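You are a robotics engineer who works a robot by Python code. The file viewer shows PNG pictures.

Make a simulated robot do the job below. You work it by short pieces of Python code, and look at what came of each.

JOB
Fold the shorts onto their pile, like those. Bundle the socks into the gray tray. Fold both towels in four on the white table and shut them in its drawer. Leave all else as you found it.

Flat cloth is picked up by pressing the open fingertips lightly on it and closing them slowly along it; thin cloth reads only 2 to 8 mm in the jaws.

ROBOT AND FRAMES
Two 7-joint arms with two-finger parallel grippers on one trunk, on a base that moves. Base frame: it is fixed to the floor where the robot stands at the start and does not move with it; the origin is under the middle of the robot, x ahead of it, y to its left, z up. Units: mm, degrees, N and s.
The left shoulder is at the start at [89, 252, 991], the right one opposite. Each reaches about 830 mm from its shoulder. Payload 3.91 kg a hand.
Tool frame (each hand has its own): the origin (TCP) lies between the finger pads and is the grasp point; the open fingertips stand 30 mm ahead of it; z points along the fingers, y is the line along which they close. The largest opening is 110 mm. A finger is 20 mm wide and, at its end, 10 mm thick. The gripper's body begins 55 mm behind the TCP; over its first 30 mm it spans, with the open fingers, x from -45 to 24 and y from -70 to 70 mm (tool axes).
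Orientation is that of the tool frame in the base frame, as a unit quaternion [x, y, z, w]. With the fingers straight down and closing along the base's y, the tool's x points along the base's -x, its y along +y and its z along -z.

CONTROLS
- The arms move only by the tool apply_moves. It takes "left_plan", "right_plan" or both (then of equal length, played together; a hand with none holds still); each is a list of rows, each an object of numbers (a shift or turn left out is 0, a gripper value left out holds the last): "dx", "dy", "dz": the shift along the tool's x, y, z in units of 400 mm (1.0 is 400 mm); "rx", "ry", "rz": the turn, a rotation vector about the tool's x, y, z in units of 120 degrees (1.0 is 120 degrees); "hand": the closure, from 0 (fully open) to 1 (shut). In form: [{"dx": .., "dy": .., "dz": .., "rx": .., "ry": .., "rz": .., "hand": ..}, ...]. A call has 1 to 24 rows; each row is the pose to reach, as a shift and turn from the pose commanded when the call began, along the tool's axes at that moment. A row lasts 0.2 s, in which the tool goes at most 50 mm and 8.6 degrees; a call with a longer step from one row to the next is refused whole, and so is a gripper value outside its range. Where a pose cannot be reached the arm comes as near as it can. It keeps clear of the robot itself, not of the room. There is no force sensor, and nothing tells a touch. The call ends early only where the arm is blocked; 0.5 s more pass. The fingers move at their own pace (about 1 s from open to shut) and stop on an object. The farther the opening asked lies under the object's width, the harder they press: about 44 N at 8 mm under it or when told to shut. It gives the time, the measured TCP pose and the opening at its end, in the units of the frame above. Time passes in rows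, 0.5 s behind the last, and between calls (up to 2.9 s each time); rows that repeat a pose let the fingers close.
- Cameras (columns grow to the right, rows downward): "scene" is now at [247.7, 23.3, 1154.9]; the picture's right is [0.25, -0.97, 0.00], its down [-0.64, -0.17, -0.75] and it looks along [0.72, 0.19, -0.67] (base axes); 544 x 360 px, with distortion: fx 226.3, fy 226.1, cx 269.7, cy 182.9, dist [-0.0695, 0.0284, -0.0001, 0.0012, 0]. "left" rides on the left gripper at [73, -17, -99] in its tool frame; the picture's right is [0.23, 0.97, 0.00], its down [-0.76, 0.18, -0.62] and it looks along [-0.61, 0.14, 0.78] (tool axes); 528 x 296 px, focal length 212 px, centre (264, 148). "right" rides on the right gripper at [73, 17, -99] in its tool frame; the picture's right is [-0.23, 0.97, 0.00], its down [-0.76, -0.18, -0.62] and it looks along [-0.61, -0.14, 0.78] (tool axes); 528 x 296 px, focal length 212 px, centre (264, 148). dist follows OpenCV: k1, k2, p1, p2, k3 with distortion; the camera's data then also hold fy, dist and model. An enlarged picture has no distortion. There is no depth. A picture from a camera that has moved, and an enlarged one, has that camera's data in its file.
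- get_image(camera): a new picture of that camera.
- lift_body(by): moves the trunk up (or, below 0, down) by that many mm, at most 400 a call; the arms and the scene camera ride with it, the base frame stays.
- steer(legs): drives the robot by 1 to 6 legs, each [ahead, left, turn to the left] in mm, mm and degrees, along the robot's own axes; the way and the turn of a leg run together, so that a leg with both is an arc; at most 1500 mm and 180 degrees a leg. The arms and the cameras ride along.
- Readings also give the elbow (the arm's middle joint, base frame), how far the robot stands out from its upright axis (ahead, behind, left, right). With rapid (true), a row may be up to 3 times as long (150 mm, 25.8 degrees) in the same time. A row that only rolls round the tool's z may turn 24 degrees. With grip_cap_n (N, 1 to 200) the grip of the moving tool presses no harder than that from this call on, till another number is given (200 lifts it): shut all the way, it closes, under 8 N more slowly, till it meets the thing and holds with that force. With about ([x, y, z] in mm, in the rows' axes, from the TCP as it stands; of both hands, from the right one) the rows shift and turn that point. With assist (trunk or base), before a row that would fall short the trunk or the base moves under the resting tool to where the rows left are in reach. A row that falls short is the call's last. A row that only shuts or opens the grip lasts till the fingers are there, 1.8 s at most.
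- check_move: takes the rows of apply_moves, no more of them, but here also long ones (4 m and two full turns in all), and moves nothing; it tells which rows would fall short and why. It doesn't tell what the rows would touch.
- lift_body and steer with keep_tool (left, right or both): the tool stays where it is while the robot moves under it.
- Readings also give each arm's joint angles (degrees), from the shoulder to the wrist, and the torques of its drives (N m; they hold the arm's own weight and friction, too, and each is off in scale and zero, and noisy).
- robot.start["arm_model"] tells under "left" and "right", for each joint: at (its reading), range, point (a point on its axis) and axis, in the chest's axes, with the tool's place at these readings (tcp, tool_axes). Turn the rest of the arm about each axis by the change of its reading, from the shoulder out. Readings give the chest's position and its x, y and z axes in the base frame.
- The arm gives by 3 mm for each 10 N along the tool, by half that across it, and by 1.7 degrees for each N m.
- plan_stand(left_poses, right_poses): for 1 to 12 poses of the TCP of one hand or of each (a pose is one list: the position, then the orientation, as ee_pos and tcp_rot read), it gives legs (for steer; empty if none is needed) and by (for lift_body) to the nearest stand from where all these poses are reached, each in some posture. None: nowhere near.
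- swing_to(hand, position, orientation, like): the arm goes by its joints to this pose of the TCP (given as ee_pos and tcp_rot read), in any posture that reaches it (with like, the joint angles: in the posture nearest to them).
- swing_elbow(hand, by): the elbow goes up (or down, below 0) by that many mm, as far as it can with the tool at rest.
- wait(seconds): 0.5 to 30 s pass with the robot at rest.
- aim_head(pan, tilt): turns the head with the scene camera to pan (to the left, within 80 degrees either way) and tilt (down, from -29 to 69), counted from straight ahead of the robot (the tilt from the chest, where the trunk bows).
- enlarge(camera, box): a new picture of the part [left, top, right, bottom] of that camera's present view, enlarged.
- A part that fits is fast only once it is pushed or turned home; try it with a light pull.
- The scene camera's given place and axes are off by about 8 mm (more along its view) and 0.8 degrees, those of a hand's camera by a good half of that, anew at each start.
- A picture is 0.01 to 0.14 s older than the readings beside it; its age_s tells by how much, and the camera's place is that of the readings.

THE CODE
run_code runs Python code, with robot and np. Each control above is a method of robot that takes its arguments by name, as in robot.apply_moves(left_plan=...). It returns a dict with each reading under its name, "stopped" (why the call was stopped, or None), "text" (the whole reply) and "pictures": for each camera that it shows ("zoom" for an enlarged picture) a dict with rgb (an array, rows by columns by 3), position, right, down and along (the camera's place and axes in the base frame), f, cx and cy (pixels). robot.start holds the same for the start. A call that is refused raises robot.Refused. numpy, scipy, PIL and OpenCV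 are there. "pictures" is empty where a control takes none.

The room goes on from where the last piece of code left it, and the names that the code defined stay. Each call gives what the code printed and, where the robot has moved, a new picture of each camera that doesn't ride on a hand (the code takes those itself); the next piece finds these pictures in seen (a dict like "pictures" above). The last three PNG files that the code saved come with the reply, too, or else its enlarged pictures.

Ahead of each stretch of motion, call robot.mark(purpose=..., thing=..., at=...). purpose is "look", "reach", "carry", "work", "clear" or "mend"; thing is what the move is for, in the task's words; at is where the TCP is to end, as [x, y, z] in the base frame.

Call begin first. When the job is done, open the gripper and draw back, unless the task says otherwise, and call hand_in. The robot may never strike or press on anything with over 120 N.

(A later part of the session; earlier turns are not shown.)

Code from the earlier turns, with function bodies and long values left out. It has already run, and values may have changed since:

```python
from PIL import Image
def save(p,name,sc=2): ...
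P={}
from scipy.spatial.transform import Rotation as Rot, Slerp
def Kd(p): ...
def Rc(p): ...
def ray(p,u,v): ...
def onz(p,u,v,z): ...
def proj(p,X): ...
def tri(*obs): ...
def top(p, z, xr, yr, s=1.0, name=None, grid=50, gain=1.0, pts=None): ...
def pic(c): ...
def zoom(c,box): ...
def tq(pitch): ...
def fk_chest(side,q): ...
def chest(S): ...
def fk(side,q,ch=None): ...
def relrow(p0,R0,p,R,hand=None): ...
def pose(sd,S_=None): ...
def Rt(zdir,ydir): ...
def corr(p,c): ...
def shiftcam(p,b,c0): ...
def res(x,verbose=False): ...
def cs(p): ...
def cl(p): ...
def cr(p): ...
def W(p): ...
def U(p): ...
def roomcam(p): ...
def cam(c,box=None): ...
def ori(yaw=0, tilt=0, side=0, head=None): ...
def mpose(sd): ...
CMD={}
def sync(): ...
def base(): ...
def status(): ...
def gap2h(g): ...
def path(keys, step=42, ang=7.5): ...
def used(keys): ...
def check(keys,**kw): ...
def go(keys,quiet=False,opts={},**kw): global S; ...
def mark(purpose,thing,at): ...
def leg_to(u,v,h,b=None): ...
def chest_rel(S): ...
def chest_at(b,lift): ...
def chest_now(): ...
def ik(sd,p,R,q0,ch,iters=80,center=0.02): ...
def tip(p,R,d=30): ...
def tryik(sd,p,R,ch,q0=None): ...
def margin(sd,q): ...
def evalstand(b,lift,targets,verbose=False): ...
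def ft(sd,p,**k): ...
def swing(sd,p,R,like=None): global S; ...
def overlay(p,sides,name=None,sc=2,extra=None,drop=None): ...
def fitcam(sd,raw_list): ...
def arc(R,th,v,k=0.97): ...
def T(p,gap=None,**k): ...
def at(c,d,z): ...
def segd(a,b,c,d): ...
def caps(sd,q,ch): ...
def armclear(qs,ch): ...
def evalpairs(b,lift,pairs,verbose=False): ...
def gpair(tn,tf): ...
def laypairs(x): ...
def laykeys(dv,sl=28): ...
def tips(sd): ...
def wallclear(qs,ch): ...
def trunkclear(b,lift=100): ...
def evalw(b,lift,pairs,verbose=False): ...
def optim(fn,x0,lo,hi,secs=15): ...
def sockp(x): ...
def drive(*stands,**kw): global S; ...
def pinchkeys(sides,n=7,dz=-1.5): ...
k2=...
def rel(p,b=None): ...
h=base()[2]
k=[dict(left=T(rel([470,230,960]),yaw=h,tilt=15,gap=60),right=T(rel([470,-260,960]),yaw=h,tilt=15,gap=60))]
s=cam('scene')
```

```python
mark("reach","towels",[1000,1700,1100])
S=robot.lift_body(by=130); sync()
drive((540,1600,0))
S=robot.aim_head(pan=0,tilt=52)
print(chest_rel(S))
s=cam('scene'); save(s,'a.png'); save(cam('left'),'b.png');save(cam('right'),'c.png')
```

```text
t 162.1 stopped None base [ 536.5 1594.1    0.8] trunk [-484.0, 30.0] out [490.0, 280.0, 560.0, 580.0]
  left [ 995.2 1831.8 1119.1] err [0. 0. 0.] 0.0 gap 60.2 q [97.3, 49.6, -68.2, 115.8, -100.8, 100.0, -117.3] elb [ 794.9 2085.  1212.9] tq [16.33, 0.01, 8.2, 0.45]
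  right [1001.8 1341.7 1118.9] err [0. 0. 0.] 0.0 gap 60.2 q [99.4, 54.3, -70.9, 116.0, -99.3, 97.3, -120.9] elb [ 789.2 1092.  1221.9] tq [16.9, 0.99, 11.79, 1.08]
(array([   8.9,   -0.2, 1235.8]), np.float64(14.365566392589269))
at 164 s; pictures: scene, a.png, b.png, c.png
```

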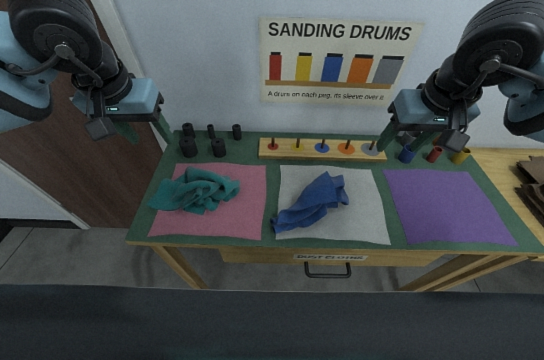

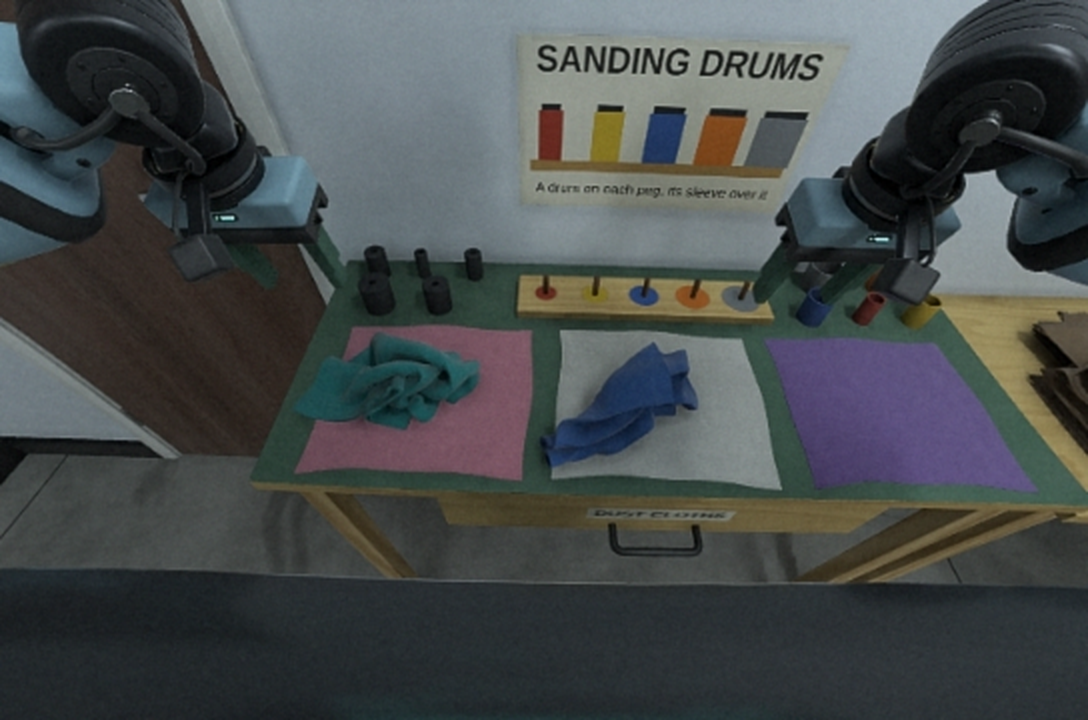

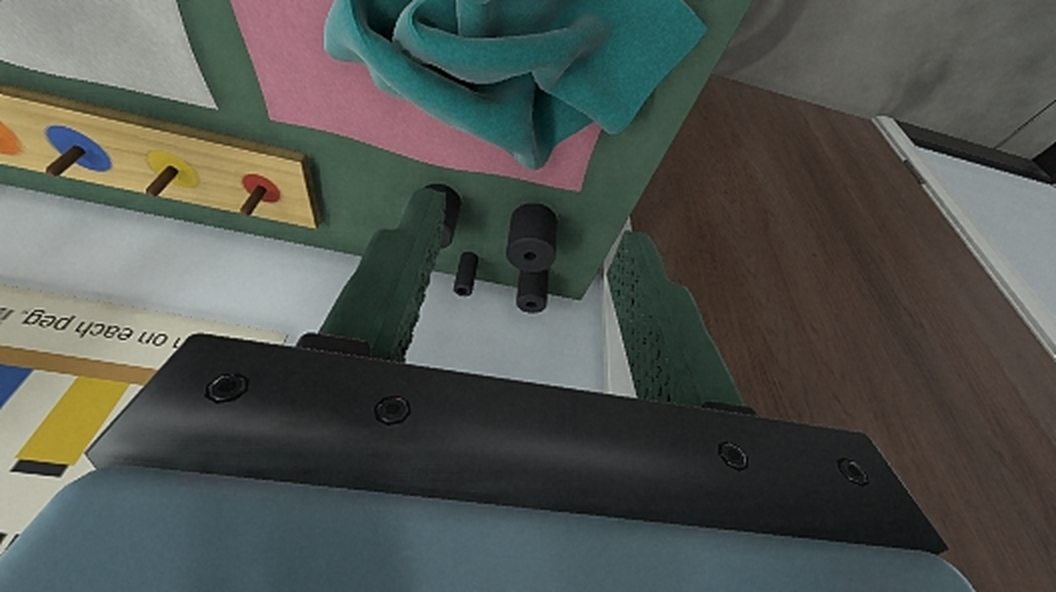

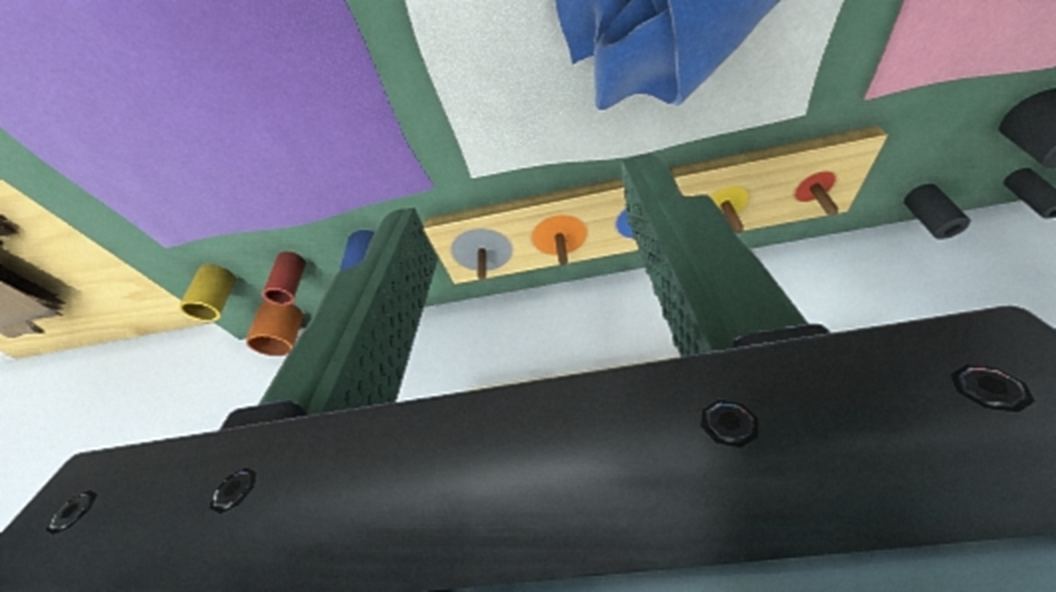

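```python
P['g0']=s
zt=cam('scene',[140,150,270,236]); save(zt,'a.png',2)
zb=cam('scene',[255,160,385,246]); save(zb,'b.png',2)
l=cam('left'); r_=cam('right')
print('pink corners',tri((s,531/2,331/2),(l,270/2,120/2),(r_,866/2,99/2)),tri((s,353/2,326/2),(l,582/2,191/2)))
print('white',tri((s,559/2,329/2),(l,217/2,108/2),(r_,806/2,115/2)),tri((s,741/2,339/2),(r_,471/2,177/2)))
print('teal corners',tri((s,295/2,410/2),(l,706/2,28/2)),tri((s,327/2,357/2),(l,612/2,134/2)))
top(s,862,(850,1380),(900,2050),0.9,'c.png',gain=1.4)
```

```text
pink corners (array([1164.4, 1615.2,  857.9]), [3.8, 2.0, 4.8]) (array([1172.1, 1910.2,  845. ]), [2.3, 2.3])
white (array([1168.3, 1569.8,  856.8]), [2.1, 3.8, 4.5]) (array([1163.6, 1271.8,  850.7]), [1.6, 1.6])
teal corners (array([1001.6, 1943.8,  852.9]), [1.0, 1.0]) (array([1072.4, 1903. ,  890.7]), [2.5, 2.5])
at 164 s; pictures: a.png, b.png, c.png
```

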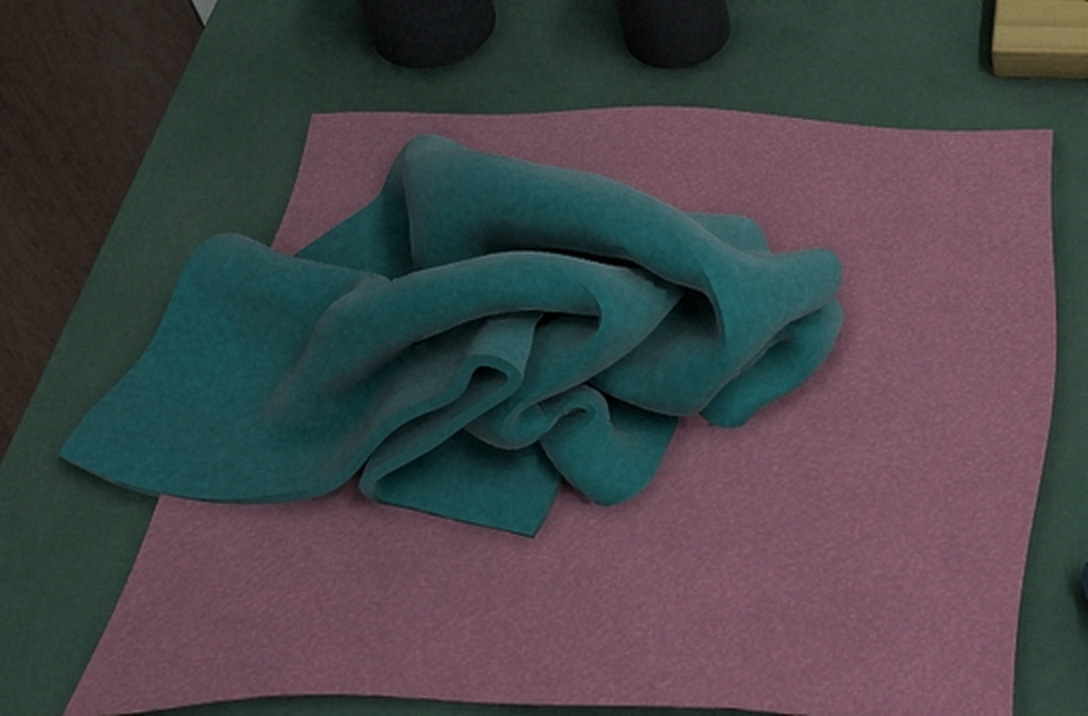

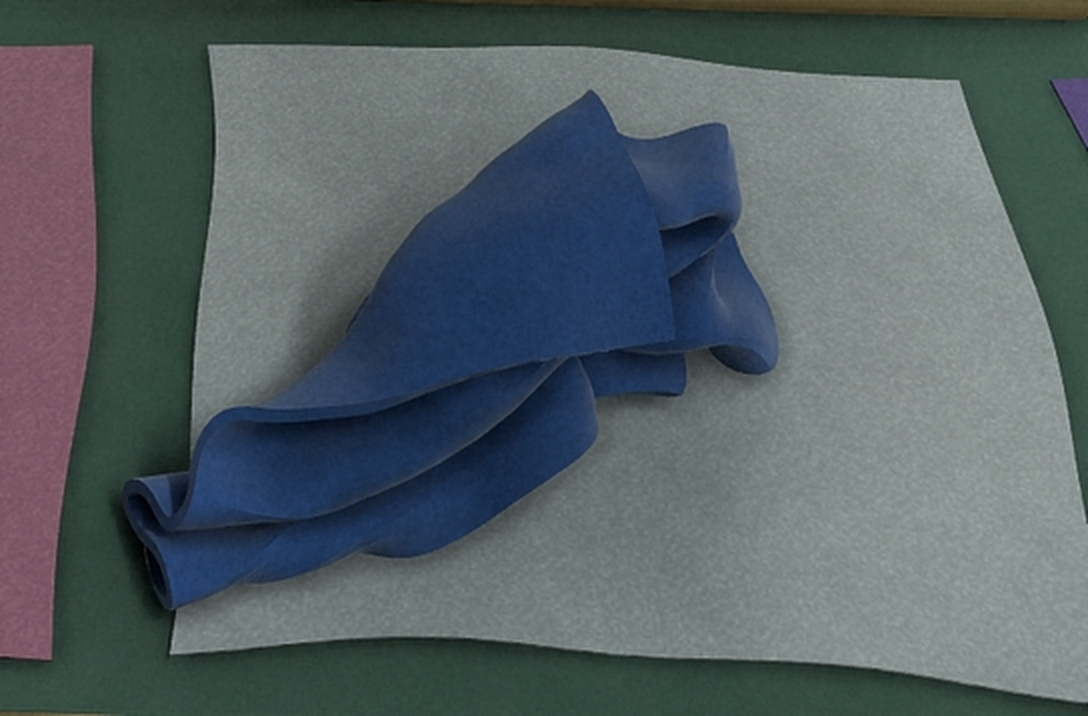

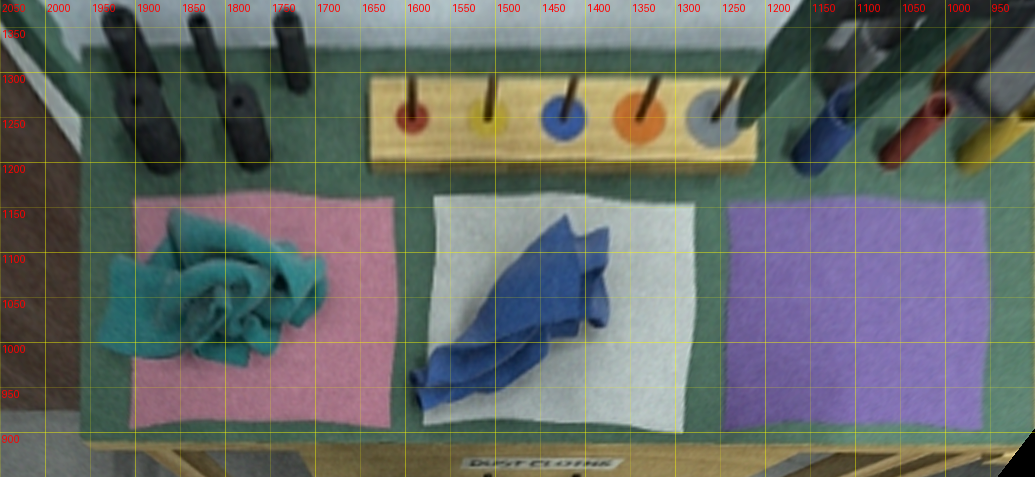

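```python
LIFT=np.array([[0,71.8,1003,36.2],[100,57,1096.2,30.7],[200,27.5,1199.3,20.6],[234,8.9,1235.8,14.4],[264,-10,1262,8]])
k=[dict(left=T([1018,1926,950],yaw=90,tilt=0,gap=36),right=T([1015,1425,975],yaw=-90,tilt=0,gap=50))]
if check(k+[dict(left=T([1018,1926,851],yaw=90),right=T([1015,1425,870],yaw=-90)),dict(left=T([1020,1830,1200],yaw=90,side=-20),right=T([1000,1470,1200],yaw=-90,side=20))]):
    mark("reach","towels",[1018,1926,881]); go(k)
l=cam('left'); r_=cam('right'); save(l,'a.png'); save(r_,'b.png'); zb2=cam('scene',[265,170,385,250]); save(zb2,'c.png')
```

```text
25 rows: every row is in reach
t 167.1 stopped None base [ 536.5 1594.1    0.8] trunk [-484.0, 30.0] out [540.0, 280.0, 580.0, 500.0]
  left [1017.9 1925.7  979.9] err [-0.1 -0.3 -0.1] 0.2 gap 36.2 q [80.7, 53.6, -67.8, 97.5, -103.3, 94.4, -50.0] elb [ 763.7 2100.5 1152.9] tq [16.69, 2.61, 8.21, 1.84]
  right [1015.  1425.2 1004.8] err [-0.   0.2 -0.2] 0.4 gap 50.2 q [86.6, 36.3, -72.2, 100.3, -102.8, 99.5, -28.6] elb [ 845.2 1172.6 1152. ] tq [20.11, 1.77, 12.83, 3.16]
at 167 s; pictures: scene, a.png, b.png, c.png
```

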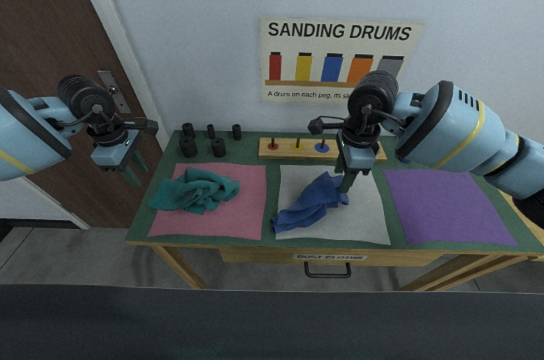

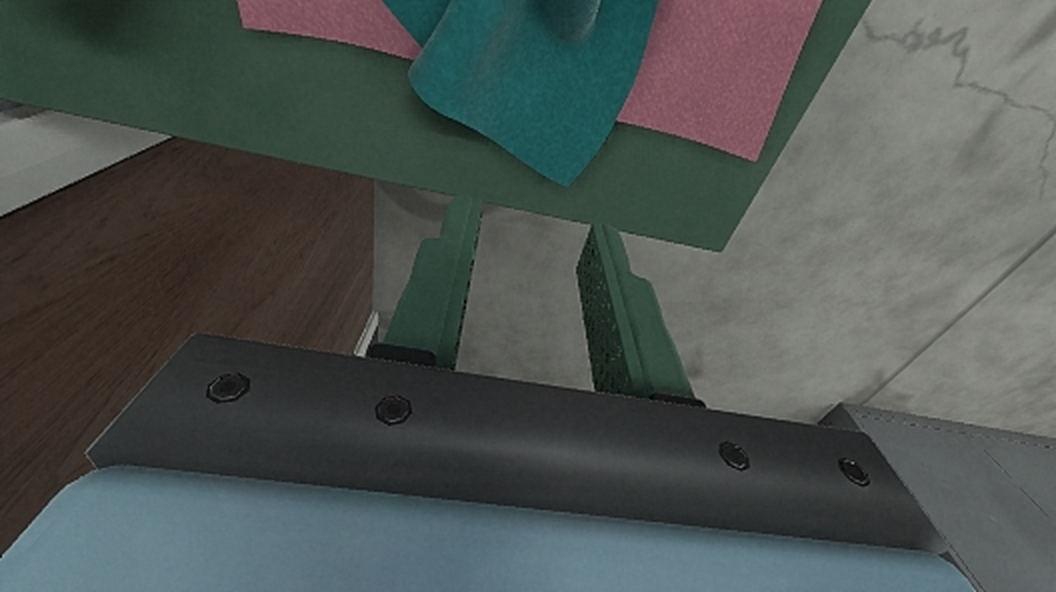

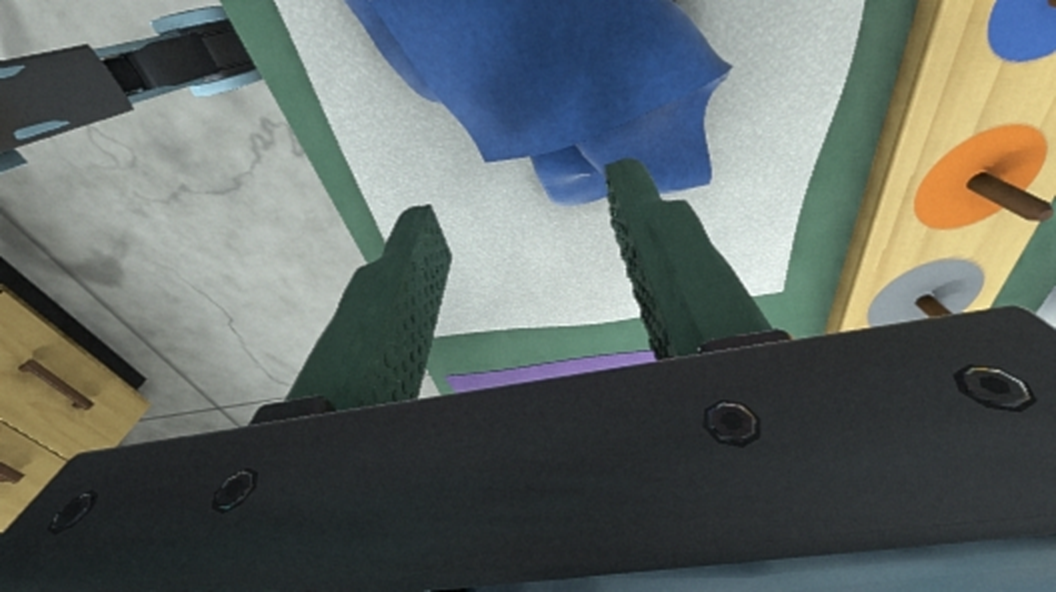

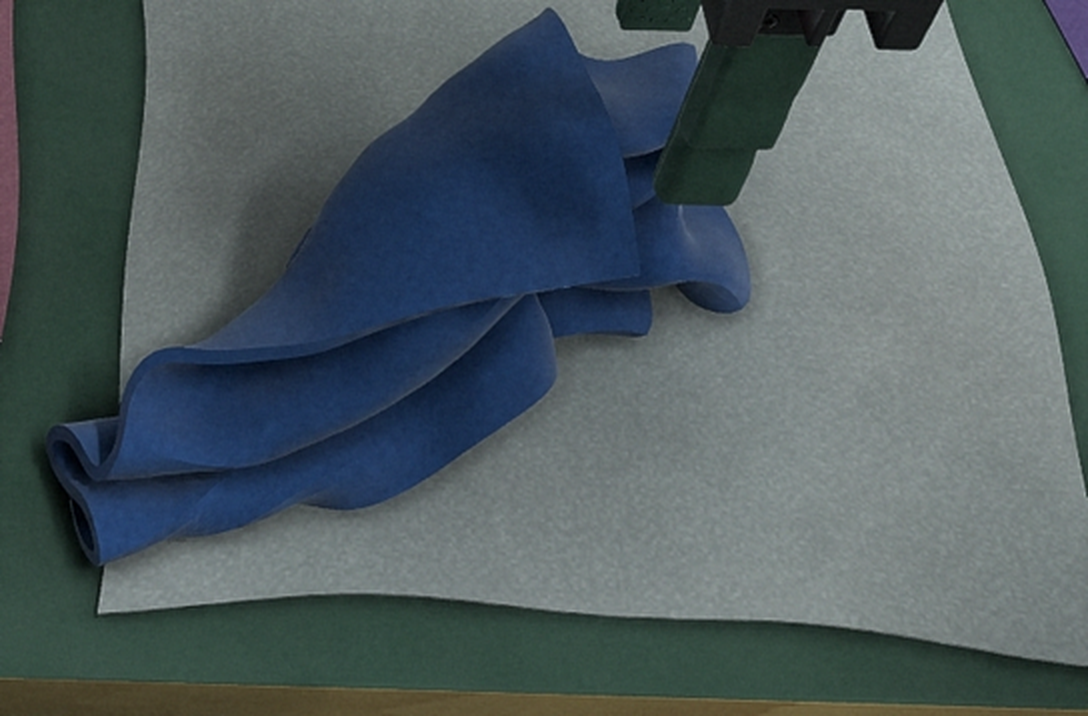

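```python
print('blue corner',tri((zb2,639/2,274/2),(r_,485/2,162/2)))
print('blue far pt',tri((zb2,549/2,8/2),(r_,731/2,67/2)))
print('teal corner',tri((zt,59/2,456/2),(l,568/2,186/2)))
print('pink far-left',tri((zt,311/2,114/2),(l,244/2,27/2)),'pink near-left',tri((s,296/2,473/2),(l,757/2,161/2)))
print('white far right',tri((zb,959/2,81/2),(r_,784/2,292/2)))
top(l,852,(880,1200),(1840,2000),3,'a.png',gain=1.5)
save(cam('right',[200,0,400,112]),'b.png',2)
```

```text
blue corner (array([ 997.3, 1420.1,  906.5]), [2.6, 2.6])
blue far pt (array([1100.9, 1433.3,  906.4]), [1.8, 1.8])
teal corner (array([ 995. , 1939.5,  864.6]), [0.5, 0.5])
pink far-left (array([1149.7, 1900.1,  867.1]), [2.6, 2.6]) pink near-left (array([ 903.2, 1904.8,  860.2]), [1.6, 1.6])
white far right (array([1158.1, 1271.8,  860.1]), [5.3, 5.3])
at 167 s; pictures: a.png, b.png
```

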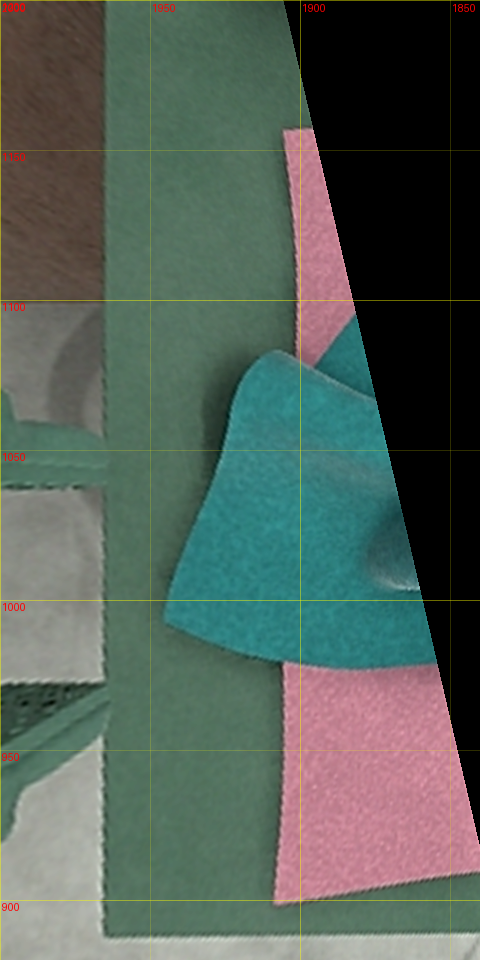

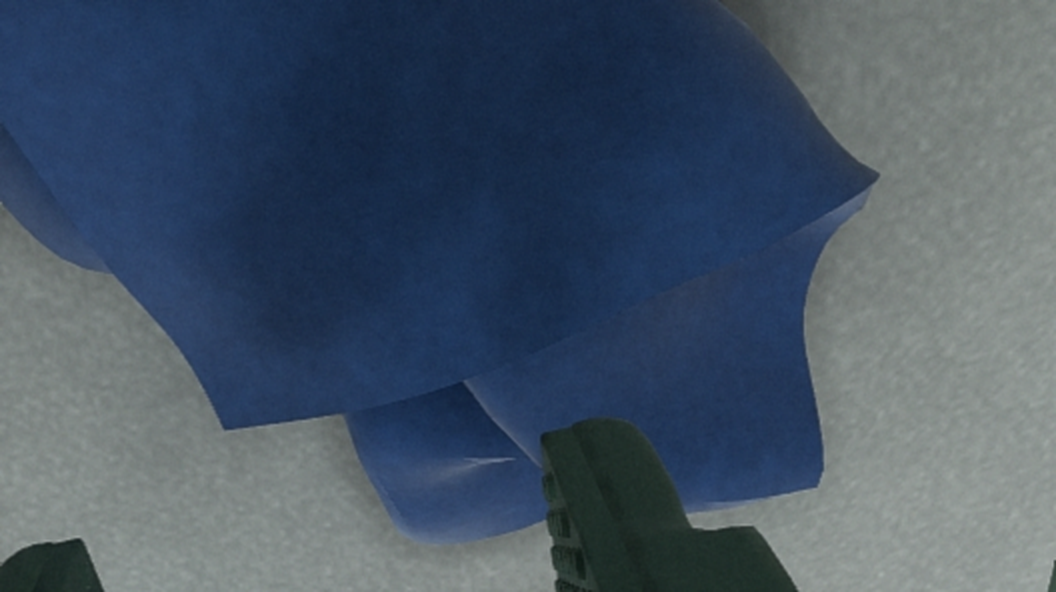

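```python
kr=dict(yaw=-55,side=60); kl=dict(yaw=100)
ap=np.array([0.82,0.574,0]); G=np.array([1020,1439,902.])
k=[dict(left=T([1018,1923,900],gap=34,**kl),right=T(G-ap*70+[0,0,25],gap=38,**kr)),
   dict(left=T([1018,1923,872],**kl),right=T(G-ap*40+[0,0,3],**kr),n=2),
   dict(left=T([1018,1923,859],**kl),right=T(G,**kr),n=3)]
if check(k):
    mark("reach","towels",k[-1]['right'][0]); go(k)
l=cam('left'); r_=cam('right'); save(l,'a.png'); save(r_,'b.png'); save(cam('scene',[265,170,385,250]),'c.png')
```

```text
15 rows: every row is in reach
t 170.9 stopped None base [ 536.5 1594.1    0.8] trunk [-484.0, 30.0] out [550.0, 280.0, 570.0, 560.0]
  left [1018.3 1922.7  890.3] err [ 0.3 -0.3  1.3] 0.2 gap 34.2 q [72.7, 50.9, -70.6, 92.3, -109.5, 84.7, -42.2] elb [ 760.2 2089.9 1118. ] tq [15.92, 3.03, 7.32, 2.56]
  right [ 998.5 1423.9  916.4] err [-0.2 -0.2 -0.6] 0.3 gap 38.2 q [26.4, 47.1, -38.2, 121.0, -155.5, 38.3, -67.6] elb [ 645.4 1112.8 1001.2] tq [11.62, 6.74, 9.78, 6.93]
at 171 s; pictures: scene, a.png, b.png, c.png
```

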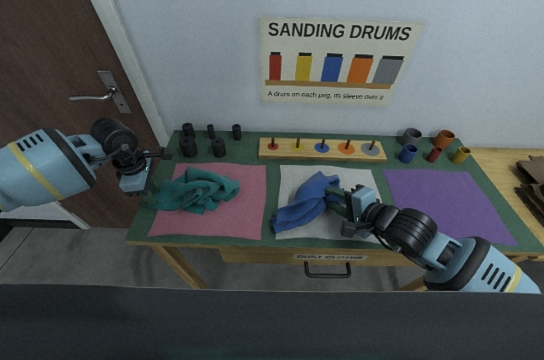

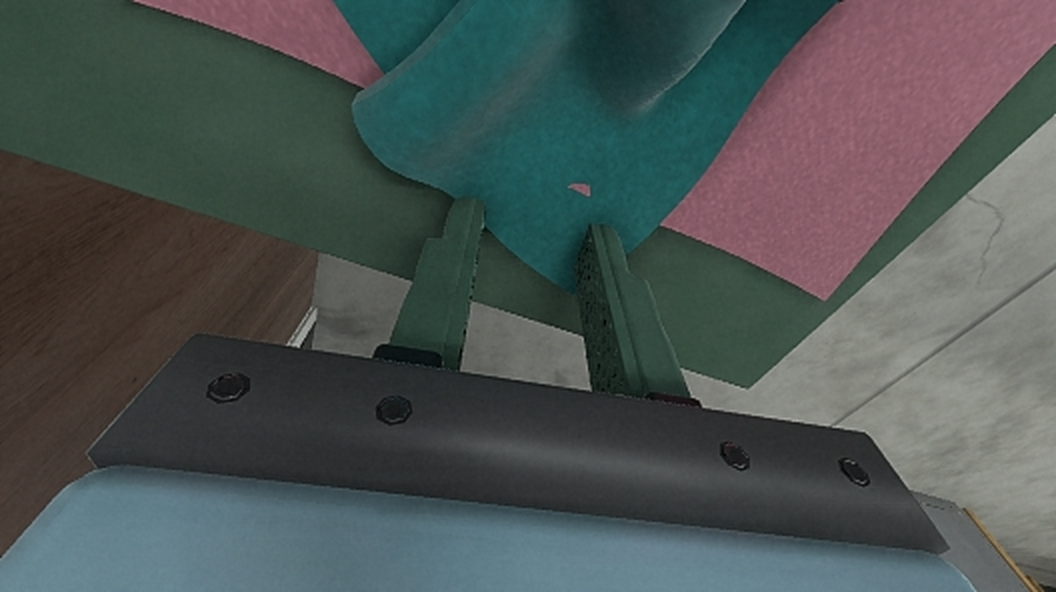

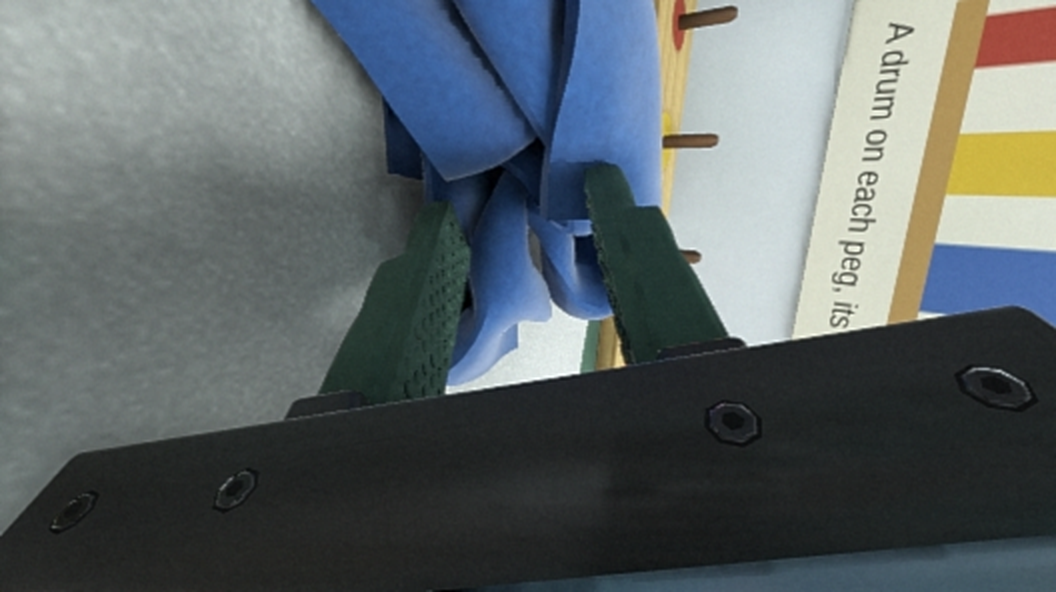

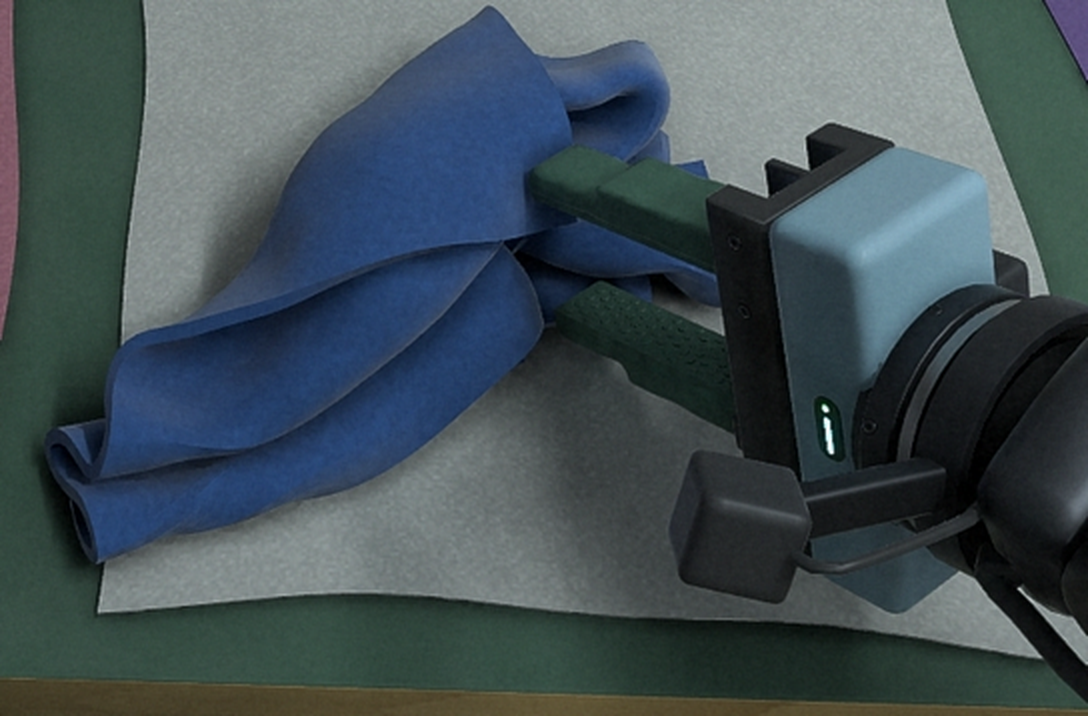

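```python
zs=cam('scene',[300,175,360,215]); zr=cam('right',[220,50,340,118]); save(zs,'a.png'); save(zr,'b.png')
zb3=cam('scene',[265,170,385,250])
X,e=tri((zb3,577/2,222/2),(r_,547/2,220/2)); p,R=mpose('right'); print(X,e,R.T@(X-p))
X,e=tri((zb3,505/2,238/2),(r_,546/2,150/2)); print(X,e,R.T@(X-p))
```

```text
[1011.2 1437.7  914.1] [2.9, 2.9] [ 4.   7.2 17. ]
[1009.6 1457.2  910.7] [5.1, 5.1] [20.9  9.3 27.2]
at 171 s; pictures: a.png, b.png
```

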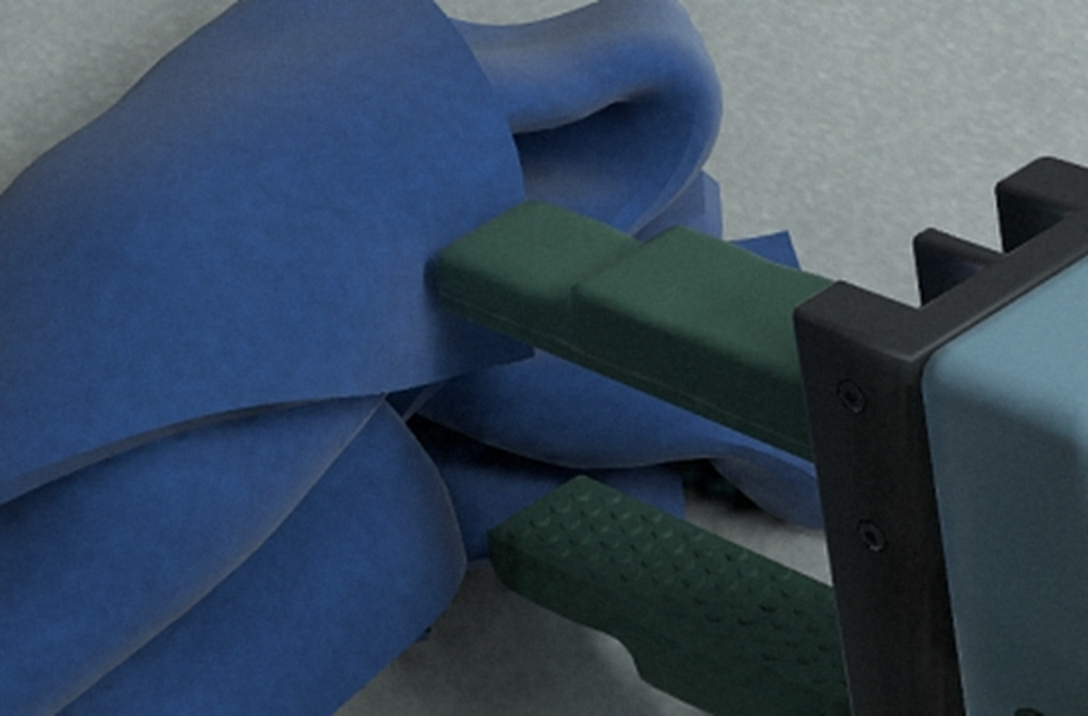

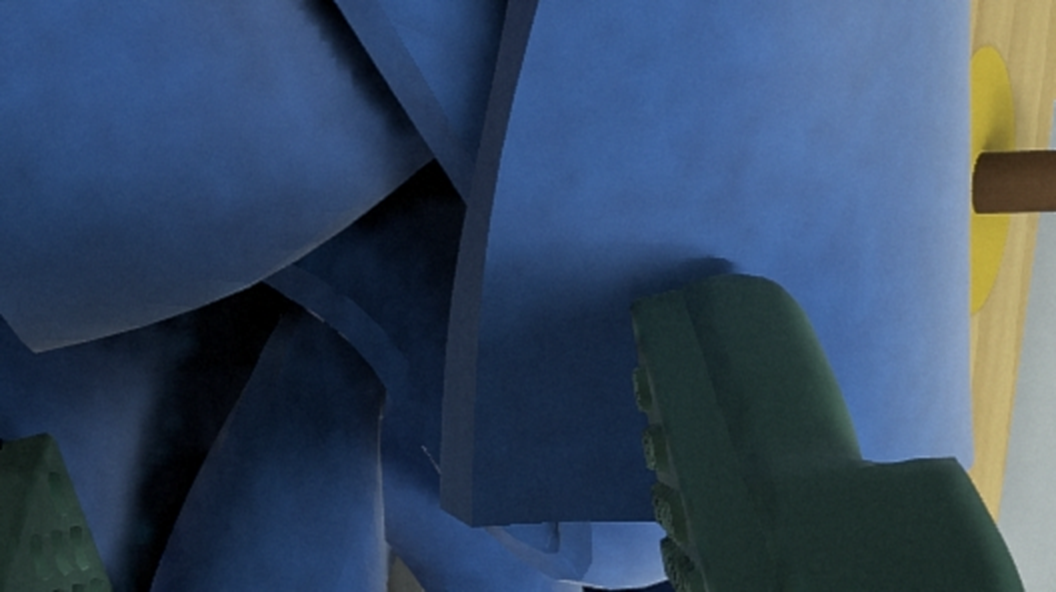

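```python
kr=dict(yaw=-55,side=70)
k=[dict(right=T(G+[0,0,15],gap=24,**kr),left=T([1018,1923,857.5],**kl),n=3),dict(right=T(G+ap*15+[0,0,17],**kr),left=T([1018,1923,857],**kl),n=2)]
mark("reach","towels",k[-1]['right'][0]); go(k,quiet=True)
go(pinchkeys(['left','right'],n=6,dz=-1))
l=cam('left'); r_=cam('right'); save(l,'a.png'); save(r_,'b.png'); save(cam('scene',[265,170,385,250]),'c.png')
```

```text
t 176.9 stopped None base [ 536.5 1594.1    0.8] trunk [-484.0, 30.0] out [550.0, 280.0, 570.0, 520.0]
  left [1018.4 1922.3  890.2] err [ 0.4 -0.7  2.7] 0.3 gap 0.0 q [72.7, 50.8, -70.6, 92.1, -109.5, 84.8, -42.1] elb [ 761.  2088.7 1117. ] tq [14.92, 4.39, 7.18, 2.03]
  right [1008.6 1431.2  929.5] err [-0.6 -0.2 -0.3] 0.2 gap 0.0 q [17.4, 37.3, -26.3, 118.8, -151.2, 30.9, -83.4] elb [ 612.1 1152.2  960. ] tq [10.01, 4.63, 8.94, 7.41]
at 177 s; pictures: scene, a.png, b.png, c.png
```

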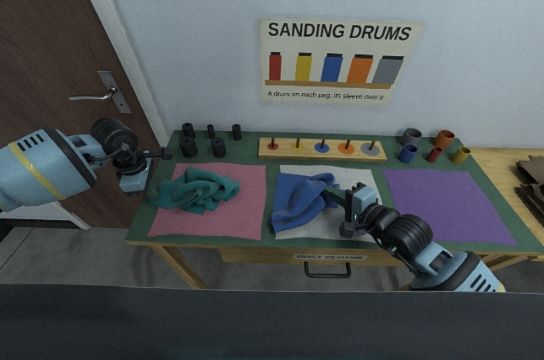

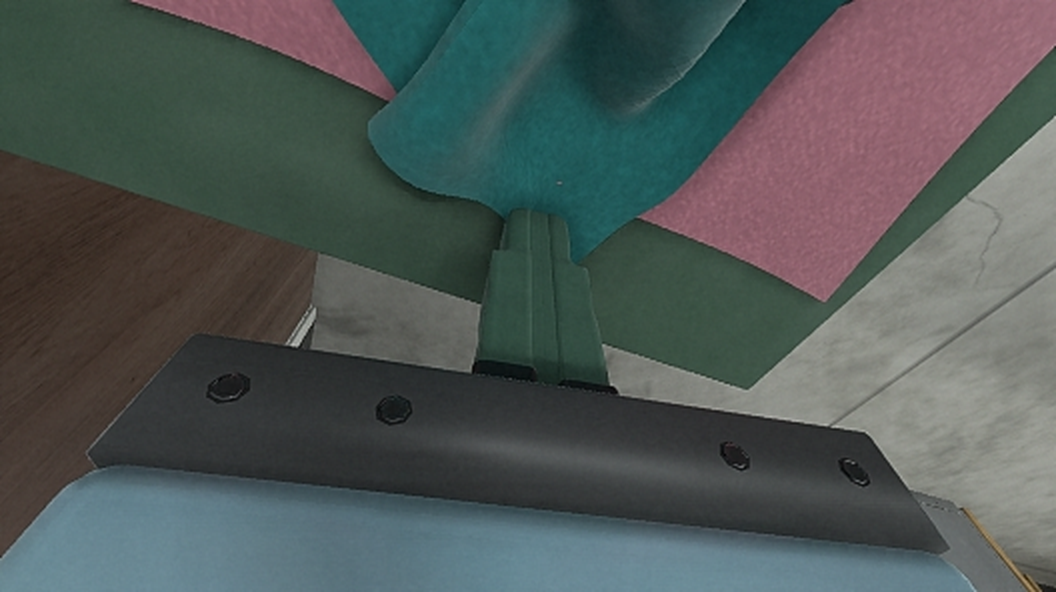

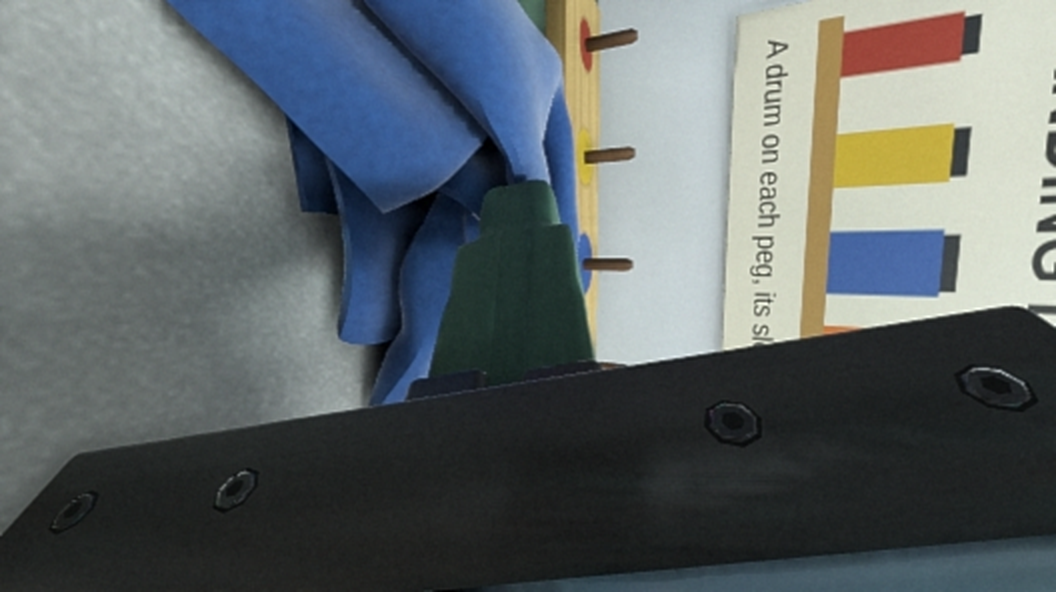

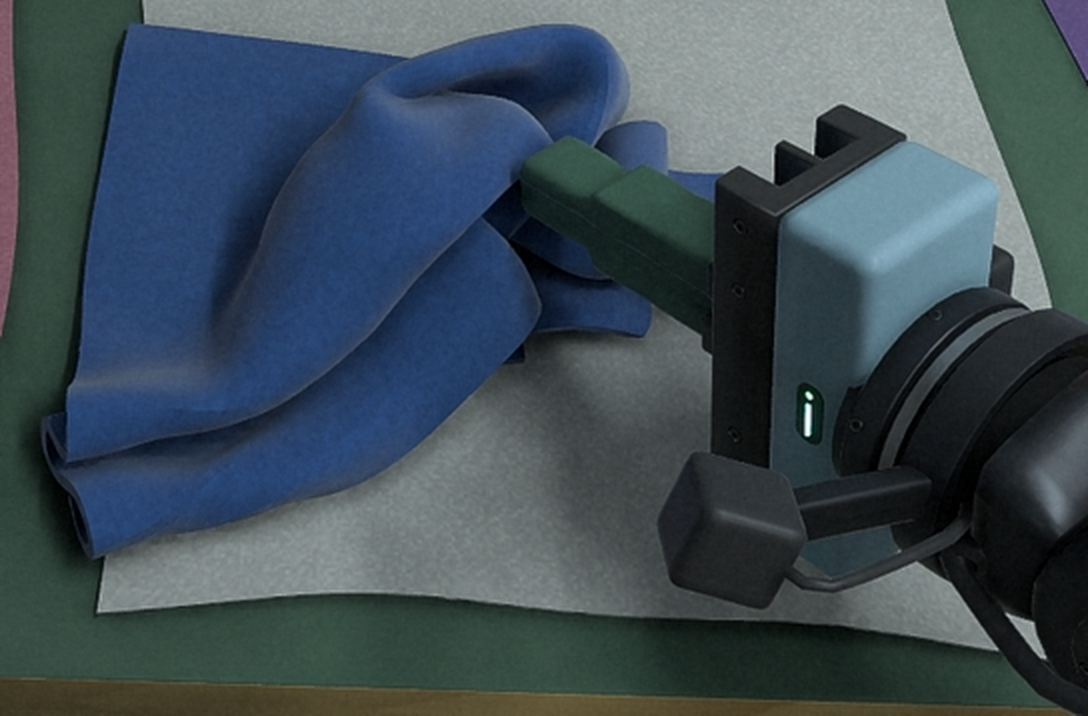

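```python
k=[dict(left=T([1030,1920,900],gap=30,yaw=100),right=T([1010,1425,950],gap=20,yaw=-55,side=62),n=2),
   dict(left=T([1068,1892,965],gap=56,yaw=70),right=T([1050,1490,1010],gap=56,yaw=-25,side=0))]
if check(k):
    mark("mend","towels",k[-1]['right'][0]); go(k)
l=cam('left'); r_=cam('right'); 
zt=cam('scene',[140,150,270,236]); zb=cam('scene',[255,160,385,246])
Image.fromarray(np.vstack([np.hstack([zt['rgb'],zb['rgb']])])).save('a.png'); save(l,'b.png'); save(r_,'c.png')
```

```text
12 rows: every row is in reach
t 180.3 stopped None base [ 536.5 1594.1    0.8] trunk [-484.0, 30.0] out [600.0, 280.0, 540.0, 420.0]
  left [1068.9 1892.2  995.3] err [0.9 0.2 0.3] 0.2 gap 56.5 q [86.0, 43.3, -69.5, 85.3, -103.8, 96.4, -71.8] elb [ 809.7 2057.7 1159. ] tq [19.71, 1.08, 7.97, 2.37]
  right [1049.7 1490.5 1039.8] err [-0.3  0.5 -0.2] 0.2 gap 56.0 q [85.6, 21.4, -62.6, 87.6, -109.1, 108.6, -95.3] elb [ 876.7 1250.4 1140.9] tq [21.53, 0.48, 12.55, 3.66]
at 180 s; pictures: scene, a.png, b.png, c.png
```

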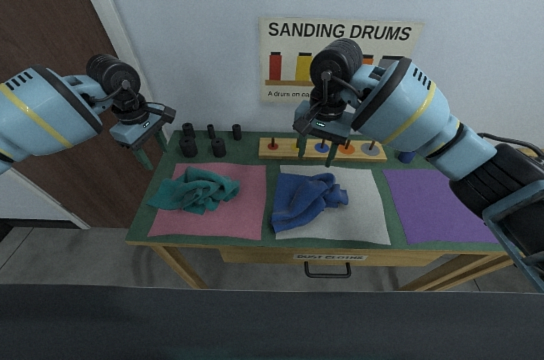

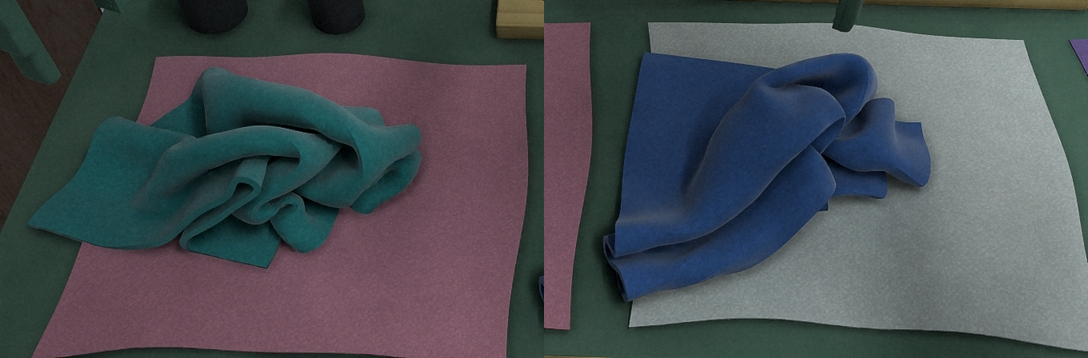

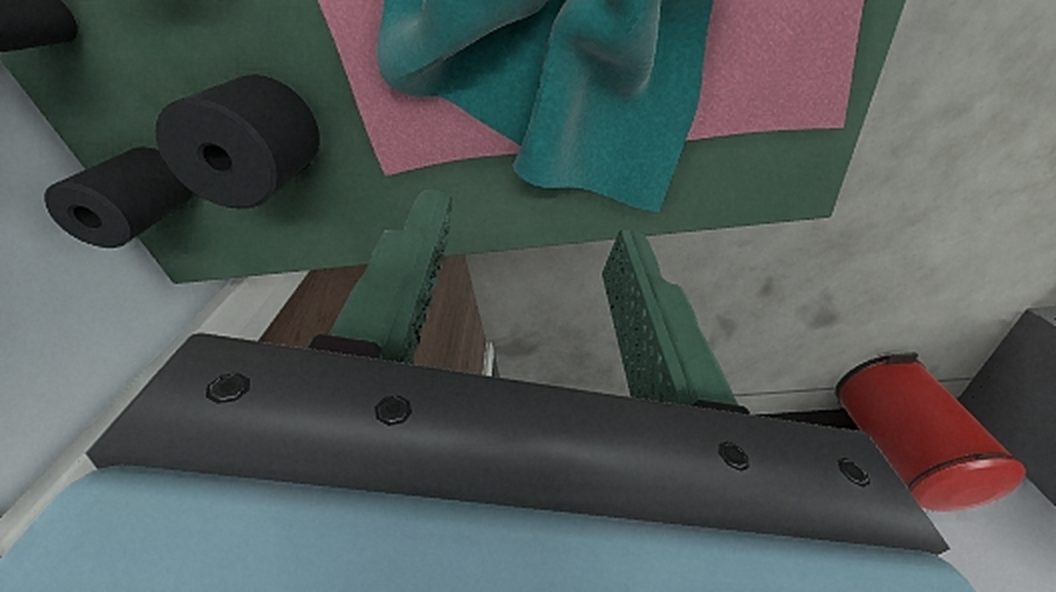

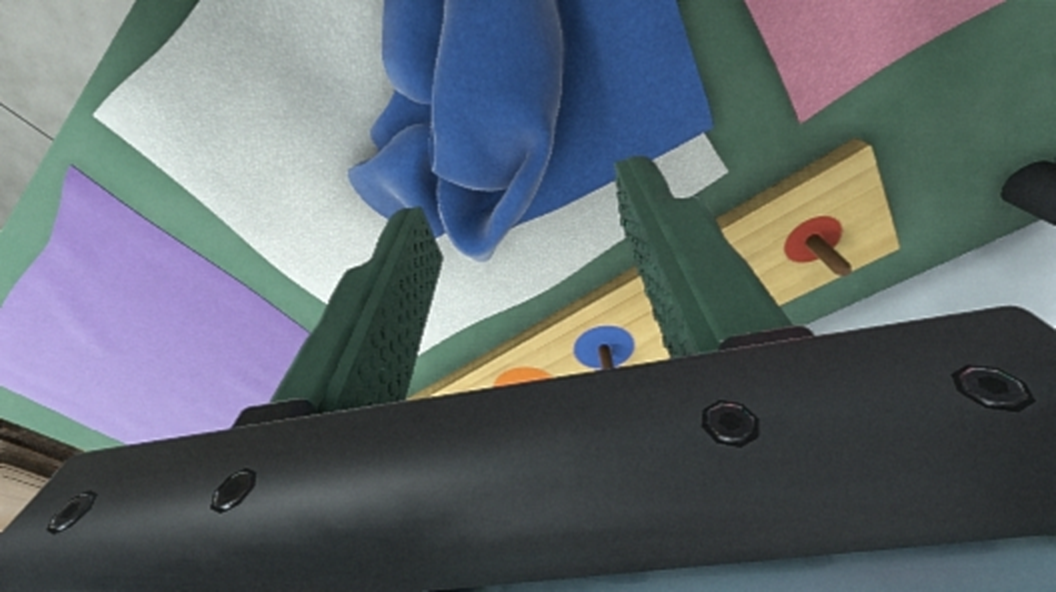

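```python
print('teal arch tip',tri((zt,112,118),(l,520/2,172/2)), 'far peak',tri((zt,213,70),(l,398/2,85/2)))
print('blue loop',tri((zb,866-544,62),(r_,483/2,258/2)),'blue peak',tri((zb,757-544,88),(r_,548/2,150/2)), tri((zb,843-544,118),(r_,438/2,175/2)))
ims=[]
for c,zz,yr in [(zt,885,(1760,1960)),(l,885,(1760,1960)),(zb,905,(1380,1580)),(r_,905,(1380,1580))]:
    top(c,zz,(950,1180),yr,2.4,'t.png',gain=1.6); ims.append(np.array(Image.open('t.png')))
Image.fromarray(np.hstack(ims[:2])).save('a.png');Image.fromarray(np.hstack(ims[2:])).save('b.png')
```

```text
teal arch tip (array([1075.6, 1901.6,  884.5]), [0.3, 0.3]) far peak (array([1129.9, 1851.6,  875.2]), [5.4, 5.4])
blue loop (array([1111.9, 1406.6,  877.5]), [1.7, 1.7]) blue peak (array([1079. , 1488.4,  883.4]), [2.7, 2.7]) (array([1047.4, 1434. ,  894.1]), [3.3, 3.3])
at 180 s; pictures: t.png, a.png, b.png
```

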